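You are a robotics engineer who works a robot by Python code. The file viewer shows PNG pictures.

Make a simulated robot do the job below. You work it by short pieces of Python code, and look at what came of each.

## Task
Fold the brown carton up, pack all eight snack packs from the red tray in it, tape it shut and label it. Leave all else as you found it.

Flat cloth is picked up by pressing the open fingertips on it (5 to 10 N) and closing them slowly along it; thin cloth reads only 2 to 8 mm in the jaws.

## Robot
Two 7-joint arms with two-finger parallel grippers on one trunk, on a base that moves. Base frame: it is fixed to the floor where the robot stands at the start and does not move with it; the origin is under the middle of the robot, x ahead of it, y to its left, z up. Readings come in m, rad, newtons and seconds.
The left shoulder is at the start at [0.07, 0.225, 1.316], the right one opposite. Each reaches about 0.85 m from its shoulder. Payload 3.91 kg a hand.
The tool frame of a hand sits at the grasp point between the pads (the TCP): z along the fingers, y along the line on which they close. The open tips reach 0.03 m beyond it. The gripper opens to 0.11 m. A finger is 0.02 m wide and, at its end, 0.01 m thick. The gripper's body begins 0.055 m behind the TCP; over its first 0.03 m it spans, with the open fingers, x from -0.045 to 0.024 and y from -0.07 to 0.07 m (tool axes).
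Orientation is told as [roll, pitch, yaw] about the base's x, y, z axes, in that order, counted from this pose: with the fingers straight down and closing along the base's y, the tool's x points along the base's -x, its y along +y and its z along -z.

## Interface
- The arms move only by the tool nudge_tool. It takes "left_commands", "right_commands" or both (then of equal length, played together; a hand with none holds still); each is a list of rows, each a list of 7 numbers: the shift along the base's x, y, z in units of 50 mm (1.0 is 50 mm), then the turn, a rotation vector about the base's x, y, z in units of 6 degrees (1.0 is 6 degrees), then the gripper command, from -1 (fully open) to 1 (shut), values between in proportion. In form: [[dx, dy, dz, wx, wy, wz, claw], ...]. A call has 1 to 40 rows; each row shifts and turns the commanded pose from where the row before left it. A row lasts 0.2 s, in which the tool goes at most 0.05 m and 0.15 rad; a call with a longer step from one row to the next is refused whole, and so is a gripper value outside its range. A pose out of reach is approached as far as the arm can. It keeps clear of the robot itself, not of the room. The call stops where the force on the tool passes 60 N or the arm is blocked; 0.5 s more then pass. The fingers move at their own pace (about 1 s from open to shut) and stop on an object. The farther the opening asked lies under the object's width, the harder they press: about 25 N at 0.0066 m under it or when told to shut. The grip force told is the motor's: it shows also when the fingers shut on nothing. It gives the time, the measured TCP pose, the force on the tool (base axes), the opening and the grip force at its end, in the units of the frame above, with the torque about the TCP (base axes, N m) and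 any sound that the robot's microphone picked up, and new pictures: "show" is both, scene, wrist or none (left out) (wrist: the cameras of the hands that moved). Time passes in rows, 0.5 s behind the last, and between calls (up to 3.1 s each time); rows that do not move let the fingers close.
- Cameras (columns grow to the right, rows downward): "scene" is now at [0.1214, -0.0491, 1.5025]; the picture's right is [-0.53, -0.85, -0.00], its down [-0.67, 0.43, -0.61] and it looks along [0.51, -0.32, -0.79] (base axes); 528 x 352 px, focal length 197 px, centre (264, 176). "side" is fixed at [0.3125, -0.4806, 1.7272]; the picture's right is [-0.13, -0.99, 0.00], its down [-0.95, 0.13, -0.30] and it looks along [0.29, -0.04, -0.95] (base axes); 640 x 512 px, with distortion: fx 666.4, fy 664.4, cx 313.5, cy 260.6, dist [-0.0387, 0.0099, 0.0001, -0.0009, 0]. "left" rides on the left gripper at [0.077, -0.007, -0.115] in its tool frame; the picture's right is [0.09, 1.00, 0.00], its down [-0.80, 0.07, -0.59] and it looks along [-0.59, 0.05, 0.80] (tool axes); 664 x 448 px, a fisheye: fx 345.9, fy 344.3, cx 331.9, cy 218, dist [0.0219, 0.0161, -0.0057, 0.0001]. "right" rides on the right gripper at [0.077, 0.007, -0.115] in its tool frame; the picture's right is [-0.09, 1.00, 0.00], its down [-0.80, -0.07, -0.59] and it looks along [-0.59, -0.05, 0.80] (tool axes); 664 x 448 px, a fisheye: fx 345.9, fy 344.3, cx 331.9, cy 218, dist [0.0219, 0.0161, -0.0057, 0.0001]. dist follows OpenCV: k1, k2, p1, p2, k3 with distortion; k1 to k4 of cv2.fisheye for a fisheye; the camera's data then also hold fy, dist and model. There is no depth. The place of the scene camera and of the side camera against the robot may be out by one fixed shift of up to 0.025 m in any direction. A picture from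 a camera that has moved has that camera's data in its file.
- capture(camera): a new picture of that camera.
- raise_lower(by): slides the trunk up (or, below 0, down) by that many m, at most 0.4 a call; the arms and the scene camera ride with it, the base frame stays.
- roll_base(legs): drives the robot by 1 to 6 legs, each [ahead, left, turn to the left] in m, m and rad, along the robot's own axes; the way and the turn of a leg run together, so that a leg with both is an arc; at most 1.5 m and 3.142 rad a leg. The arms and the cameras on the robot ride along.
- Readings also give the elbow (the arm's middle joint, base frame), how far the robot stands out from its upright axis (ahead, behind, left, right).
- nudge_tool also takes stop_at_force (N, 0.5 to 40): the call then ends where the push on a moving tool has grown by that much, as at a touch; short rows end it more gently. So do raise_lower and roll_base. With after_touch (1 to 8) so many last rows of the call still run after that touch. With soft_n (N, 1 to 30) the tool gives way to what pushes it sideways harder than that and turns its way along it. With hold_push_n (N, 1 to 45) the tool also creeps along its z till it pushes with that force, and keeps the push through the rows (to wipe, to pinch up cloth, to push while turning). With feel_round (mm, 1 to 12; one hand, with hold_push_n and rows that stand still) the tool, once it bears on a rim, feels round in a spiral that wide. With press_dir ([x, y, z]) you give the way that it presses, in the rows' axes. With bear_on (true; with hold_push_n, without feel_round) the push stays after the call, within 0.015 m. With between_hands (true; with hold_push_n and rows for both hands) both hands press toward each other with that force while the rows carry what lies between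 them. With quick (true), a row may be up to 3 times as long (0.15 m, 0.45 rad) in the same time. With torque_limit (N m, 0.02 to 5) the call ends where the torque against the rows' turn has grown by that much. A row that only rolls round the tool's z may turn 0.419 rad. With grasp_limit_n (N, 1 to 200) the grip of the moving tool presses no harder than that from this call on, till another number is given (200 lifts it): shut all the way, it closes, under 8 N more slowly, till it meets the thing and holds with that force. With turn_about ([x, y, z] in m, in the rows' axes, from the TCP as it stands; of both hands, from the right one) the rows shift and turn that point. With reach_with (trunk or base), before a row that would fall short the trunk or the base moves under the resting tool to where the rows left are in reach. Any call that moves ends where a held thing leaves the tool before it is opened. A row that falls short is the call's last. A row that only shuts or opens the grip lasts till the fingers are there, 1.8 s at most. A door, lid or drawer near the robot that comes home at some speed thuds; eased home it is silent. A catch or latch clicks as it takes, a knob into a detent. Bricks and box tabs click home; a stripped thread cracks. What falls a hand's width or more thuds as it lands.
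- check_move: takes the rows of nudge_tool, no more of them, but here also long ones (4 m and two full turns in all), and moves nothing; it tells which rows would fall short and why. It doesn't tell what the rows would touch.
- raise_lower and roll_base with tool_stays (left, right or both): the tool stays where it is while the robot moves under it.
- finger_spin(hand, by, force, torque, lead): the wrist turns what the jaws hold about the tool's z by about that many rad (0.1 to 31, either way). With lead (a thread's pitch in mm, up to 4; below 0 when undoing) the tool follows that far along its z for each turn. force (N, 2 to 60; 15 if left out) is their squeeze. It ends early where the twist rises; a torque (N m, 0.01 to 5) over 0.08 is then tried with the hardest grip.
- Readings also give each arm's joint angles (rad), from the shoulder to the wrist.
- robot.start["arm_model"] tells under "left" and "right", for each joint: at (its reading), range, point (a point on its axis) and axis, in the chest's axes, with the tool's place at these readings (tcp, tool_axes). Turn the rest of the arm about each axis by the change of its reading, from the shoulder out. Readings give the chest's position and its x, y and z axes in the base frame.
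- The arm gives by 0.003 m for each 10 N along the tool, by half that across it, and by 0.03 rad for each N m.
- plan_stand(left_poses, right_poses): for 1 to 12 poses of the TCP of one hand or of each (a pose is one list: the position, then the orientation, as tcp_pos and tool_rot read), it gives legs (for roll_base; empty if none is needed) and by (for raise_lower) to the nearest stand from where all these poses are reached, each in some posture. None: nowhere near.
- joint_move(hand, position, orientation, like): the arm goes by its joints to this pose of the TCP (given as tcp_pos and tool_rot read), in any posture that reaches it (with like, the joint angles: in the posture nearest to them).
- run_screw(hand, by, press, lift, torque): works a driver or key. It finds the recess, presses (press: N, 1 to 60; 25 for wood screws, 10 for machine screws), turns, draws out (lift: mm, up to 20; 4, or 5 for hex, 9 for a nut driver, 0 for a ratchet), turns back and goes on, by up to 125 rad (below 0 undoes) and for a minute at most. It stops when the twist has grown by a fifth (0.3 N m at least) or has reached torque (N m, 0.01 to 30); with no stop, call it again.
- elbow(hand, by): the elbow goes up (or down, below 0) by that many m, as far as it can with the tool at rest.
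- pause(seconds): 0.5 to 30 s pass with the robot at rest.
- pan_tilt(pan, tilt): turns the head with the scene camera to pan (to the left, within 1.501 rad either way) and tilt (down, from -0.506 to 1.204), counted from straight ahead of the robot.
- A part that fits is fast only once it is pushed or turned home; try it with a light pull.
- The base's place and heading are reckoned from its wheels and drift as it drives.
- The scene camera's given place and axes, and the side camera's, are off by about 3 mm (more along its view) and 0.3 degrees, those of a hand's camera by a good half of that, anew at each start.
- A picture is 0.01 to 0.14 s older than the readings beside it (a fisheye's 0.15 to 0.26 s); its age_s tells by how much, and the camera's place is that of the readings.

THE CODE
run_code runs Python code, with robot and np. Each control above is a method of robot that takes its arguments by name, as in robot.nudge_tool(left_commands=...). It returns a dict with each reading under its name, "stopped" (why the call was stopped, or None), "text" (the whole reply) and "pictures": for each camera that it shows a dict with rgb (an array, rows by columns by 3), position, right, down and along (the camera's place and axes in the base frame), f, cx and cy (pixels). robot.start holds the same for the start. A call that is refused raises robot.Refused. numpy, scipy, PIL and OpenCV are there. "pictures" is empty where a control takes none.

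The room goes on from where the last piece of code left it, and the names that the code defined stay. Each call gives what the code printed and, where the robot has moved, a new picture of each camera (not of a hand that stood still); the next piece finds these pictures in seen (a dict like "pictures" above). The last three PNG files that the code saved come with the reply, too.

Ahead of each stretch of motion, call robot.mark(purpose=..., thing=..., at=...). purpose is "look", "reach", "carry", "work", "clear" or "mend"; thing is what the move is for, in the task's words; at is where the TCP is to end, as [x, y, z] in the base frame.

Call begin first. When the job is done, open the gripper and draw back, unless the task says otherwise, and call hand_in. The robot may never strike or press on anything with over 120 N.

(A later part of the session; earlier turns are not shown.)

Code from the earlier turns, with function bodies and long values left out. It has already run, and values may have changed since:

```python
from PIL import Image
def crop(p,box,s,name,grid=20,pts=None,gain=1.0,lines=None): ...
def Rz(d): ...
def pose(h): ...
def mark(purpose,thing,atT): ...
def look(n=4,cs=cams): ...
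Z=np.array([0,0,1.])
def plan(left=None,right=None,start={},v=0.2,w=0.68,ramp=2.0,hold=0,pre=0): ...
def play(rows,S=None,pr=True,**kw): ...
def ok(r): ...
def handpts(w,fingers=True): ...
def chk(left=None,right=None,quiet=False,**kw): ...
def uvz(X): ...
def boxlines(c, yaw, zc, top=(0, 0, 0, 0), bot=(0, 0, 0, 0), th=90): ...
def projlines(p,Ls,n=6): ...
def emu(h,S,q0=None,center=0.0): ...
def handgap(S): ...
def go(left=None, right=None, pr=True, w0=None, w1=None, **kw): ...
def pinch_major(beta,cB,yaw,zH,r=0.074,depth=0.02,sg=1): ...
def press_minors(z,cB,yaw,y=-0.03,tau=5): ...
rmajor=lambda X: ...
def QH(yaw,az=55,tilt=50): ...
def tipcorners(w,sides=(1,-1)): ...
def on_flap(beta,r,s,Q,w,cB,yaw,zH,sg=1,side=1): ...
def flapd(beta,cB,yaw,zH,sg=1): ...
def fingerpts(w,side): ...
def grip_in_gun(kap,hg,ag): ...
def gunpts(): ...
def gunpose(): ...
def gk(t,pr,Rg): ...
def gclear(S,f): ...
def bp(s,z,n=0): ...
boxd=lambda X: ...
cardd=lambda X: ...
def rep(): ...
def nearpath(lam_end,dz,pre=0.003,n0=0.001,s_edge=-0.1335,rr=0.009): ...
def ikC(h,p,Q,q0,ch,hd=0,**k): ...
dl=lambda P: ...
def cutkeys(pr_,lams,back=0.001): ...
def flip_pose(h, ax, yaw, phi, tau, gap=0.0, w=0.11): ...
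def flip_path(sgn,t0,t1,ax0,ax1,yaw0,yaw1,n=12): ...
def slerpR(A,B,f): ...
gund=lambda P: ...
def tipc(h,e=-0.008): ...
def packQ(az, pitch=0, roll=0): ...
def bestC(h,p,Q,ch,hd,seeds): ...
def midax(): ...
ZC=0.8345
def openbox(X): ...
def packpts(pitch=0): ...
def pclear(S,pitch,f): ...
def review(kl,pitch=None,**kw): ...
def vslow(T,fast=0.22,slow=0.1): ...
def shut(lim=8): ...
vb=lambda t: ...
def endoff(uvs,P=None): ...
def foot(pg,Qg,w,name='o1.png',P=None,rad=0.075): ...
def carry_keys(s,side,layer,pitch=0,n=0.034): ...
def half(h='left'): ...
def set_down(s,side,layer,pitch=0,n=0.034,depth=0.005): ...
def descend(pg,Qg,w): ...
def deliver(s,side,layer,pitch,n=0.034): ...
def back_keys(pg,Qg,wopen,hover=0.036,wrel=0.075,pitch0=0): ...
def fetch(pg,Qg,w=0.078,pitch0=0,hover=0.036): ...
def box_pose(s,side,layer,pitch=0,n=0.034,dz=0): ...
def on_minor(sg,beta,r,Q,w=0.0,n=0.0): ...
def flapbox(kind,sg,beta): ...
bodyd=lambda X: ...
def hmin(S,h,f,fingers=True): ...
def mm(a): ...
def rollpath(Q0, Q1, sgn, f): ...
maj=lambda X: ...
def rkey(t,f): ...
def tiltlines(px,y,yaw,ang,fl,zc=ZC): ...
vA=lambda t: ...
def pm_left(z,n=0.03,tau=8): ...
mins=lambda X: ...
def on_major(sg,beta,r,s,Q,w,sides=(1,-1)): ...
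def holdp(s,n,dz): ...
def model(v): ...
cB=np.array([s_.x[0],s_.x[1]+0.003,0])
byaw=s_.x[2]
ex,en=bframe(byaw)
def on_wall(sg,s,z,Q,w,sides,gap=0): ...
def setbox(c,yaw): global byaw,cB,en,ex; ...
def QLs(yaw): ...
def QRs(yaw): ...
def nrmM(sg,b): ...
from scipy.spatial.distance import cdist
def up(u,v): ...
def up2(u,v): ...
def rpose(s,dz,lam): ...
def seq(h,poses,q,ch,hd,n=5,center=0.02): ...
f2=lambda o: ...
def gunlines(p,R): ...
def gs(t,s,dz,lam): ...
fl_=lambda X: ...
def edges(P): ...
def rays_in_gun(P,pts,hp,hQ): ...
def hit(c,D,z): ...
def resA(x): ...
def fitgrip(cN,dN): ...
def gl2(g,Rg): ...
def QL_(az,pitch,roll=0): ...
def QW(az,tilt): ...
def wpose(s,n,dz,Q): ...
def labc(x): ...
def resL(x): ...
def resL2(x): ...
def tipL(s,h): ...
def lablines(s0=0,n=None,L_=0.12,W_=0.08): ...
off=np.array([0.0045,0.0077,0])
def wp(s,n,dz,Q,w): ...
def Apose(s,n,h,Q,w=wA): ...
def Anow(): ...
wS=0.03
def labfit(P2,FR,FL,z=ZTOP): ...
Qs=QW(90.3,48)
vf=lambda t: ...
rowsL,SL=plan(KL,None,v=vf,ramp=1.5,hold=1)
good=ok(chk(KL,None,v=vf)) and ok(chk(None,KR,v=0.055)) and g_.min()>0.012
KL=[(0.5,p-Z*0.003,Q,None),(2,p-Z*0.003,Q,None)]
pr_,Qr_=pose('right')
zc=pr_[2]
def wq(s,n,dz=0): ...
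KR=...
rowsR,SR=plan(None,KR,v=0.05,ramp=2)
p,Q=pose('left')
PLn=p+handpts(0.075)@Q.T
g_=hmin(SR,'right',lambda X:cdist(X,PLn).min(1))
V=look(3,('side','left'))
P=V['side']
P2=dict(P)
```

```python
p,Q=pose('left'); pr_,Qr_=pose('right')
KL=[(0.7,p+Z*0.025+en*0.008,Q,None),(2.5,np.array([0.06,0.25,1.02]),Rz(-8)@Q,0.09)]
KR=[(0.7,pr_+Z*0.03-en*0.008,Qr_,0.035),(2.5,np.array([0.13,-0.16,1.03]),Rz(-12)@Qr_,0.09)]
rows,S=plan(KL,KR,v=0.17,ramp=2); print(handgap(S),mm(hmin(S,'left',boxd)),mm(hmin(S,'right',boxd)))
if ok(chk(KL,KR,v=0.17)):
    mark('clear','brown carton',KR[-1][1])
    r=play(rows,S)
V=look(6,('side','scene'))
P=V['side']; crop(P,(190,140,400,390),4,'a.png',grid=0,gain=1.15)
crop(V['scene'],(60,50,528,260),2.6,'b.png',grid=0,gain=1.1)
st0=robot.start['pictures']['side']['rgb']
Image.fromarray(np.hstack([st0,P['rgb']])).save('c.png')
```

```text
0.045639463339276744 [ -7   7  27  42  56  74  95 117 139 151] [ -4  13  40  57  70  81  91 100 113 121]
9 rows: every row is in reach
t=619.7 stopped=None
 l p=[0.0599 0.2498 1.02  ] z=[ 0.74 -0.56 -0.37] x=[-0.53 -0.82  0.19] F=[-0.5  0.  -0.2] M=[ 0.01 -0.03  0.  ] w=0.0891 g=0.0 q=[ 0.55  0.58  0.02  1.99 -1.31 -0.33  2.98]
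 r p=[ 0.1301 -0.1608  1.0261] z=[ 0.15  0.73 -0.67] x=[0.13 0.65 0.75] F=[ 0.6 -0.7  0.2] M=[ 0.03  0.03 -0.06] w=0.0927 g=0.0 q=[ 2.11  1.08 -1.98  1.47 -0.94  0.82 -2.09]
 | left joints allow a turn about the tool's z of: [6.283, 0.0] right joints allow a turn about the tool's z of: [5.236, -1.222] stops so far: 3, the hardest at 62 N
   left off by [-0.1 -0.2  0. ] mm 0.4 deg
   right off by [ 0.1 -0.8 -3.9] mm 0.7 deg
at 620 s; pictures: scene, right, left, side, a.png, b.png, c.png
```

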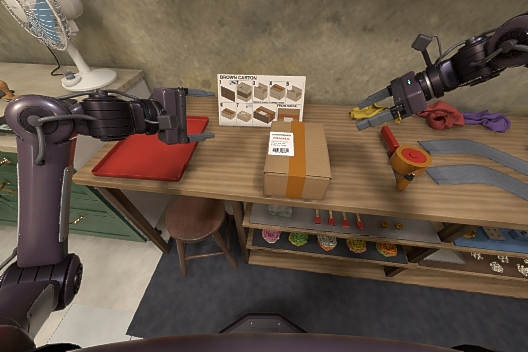

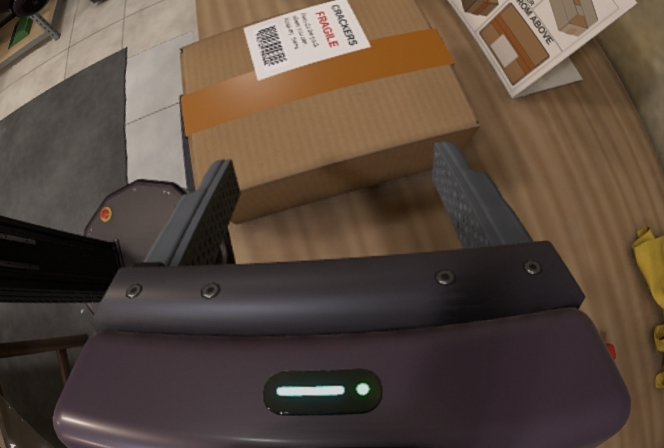

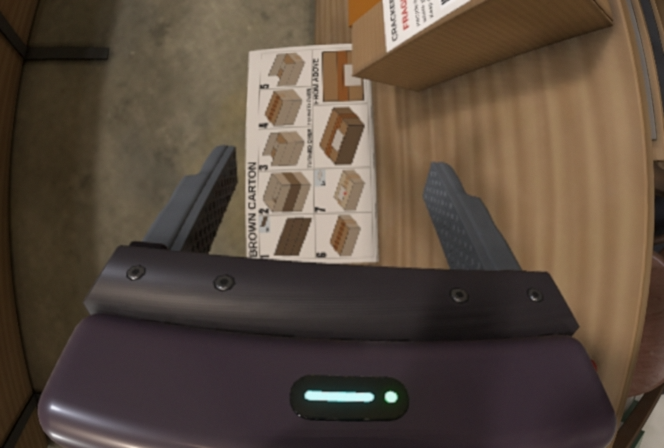

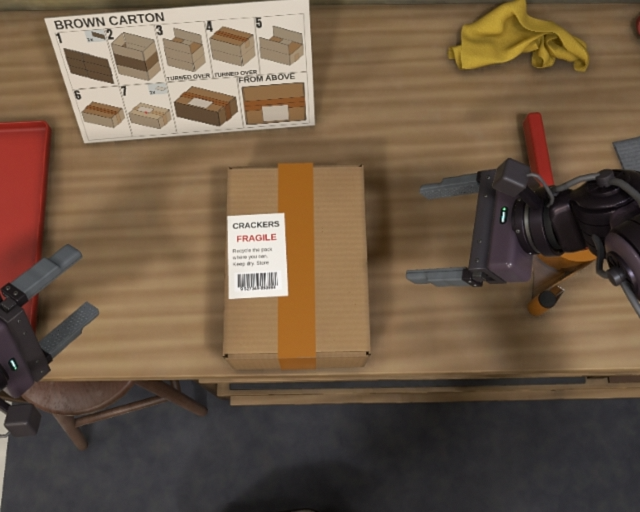

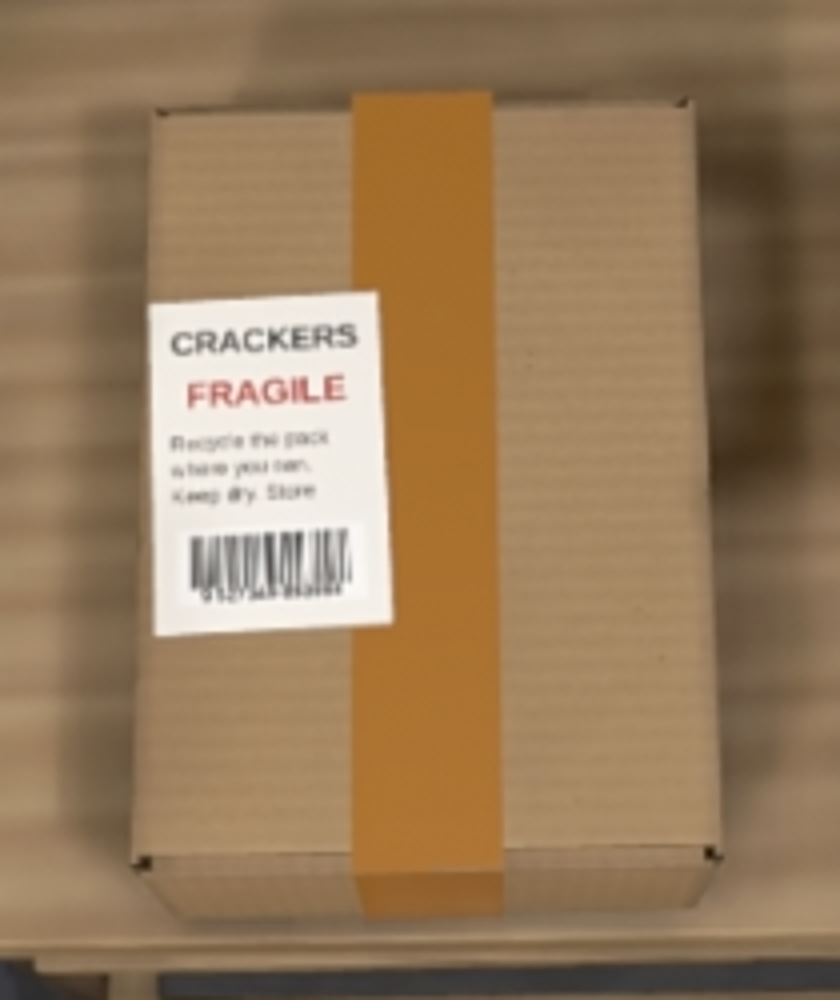

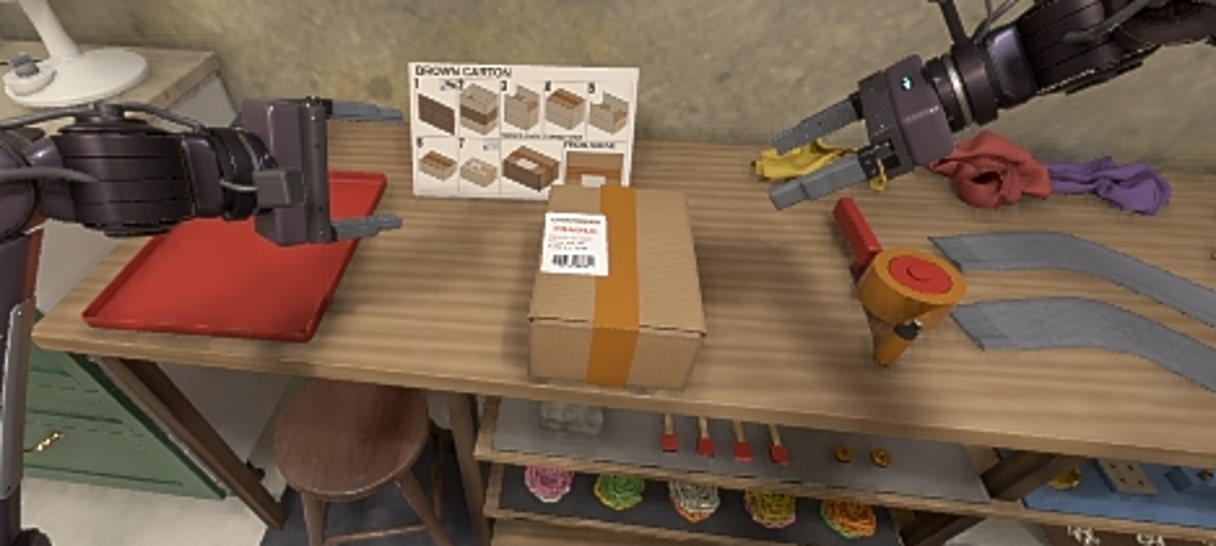

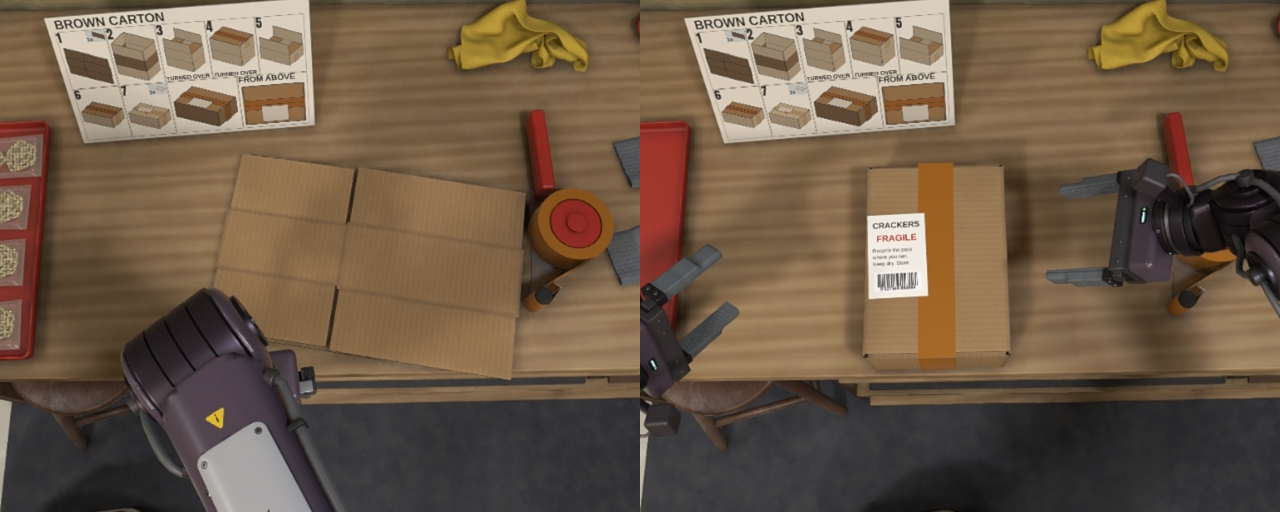

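```python
from PIL import Image
for cam in ["side","scene"]:
    r = robot.capture(camera=cam)
    p = r["pictures"][cam]
    im = Image.fromarray(np.asarray(p["rgb"]).astype("uint8"))
    im = im.resize((im.width*2, im.height*2), Image.LANCZOS)
    im.save(f"final_{cam}.png")
print(r["text"][:1500])
```

```text
taken
at 620 s; pictures: final_side.png, final_scene.png
```

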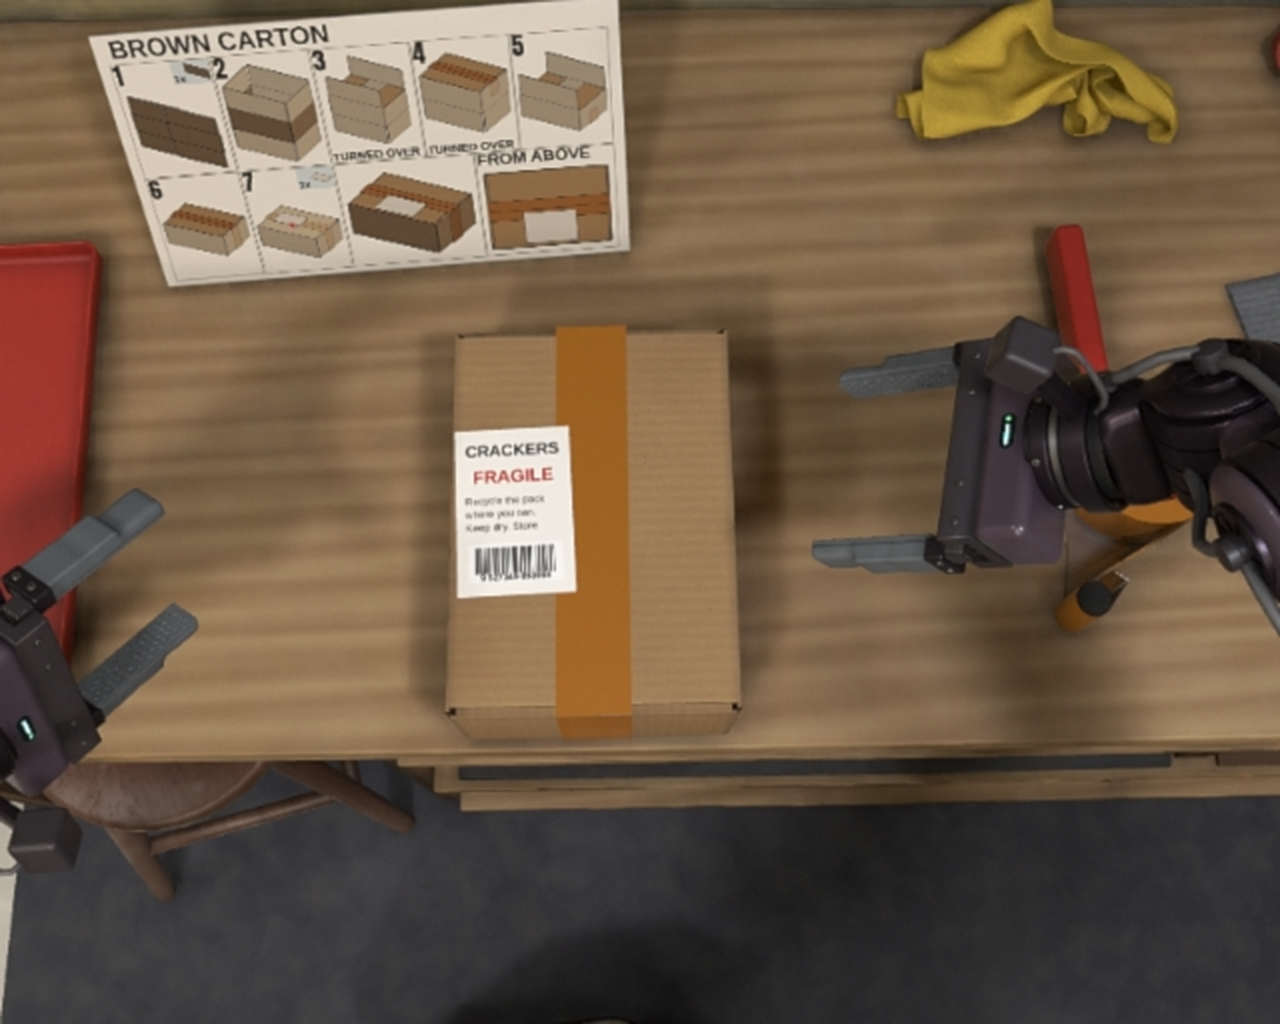

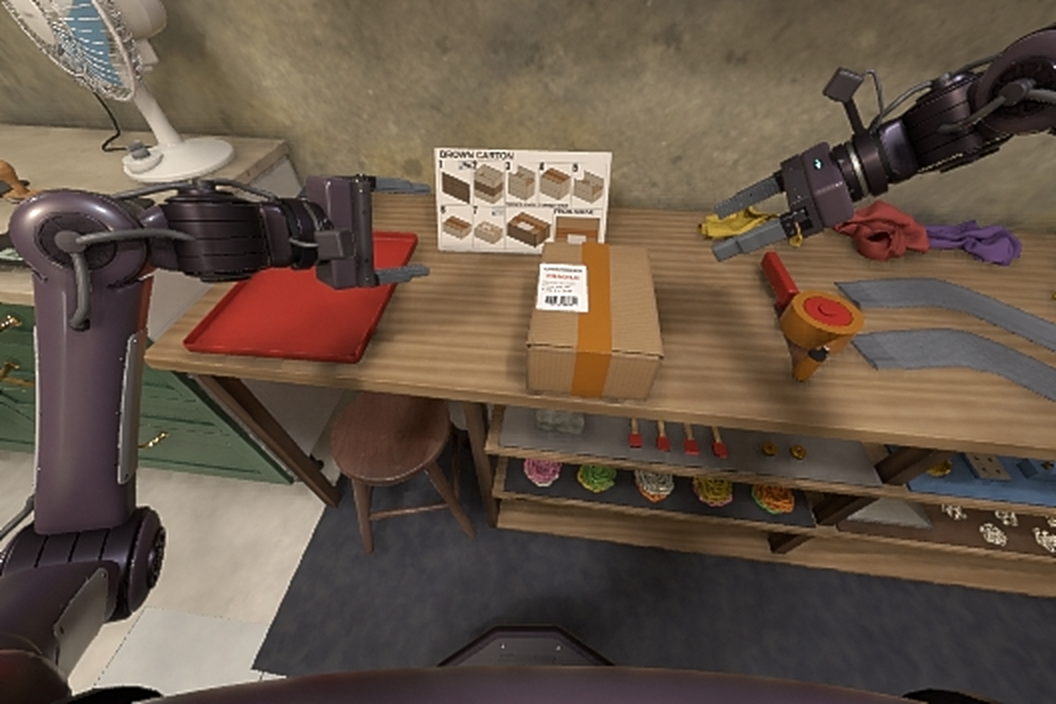

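Request:
hand_in()

```text
Handed in.
```

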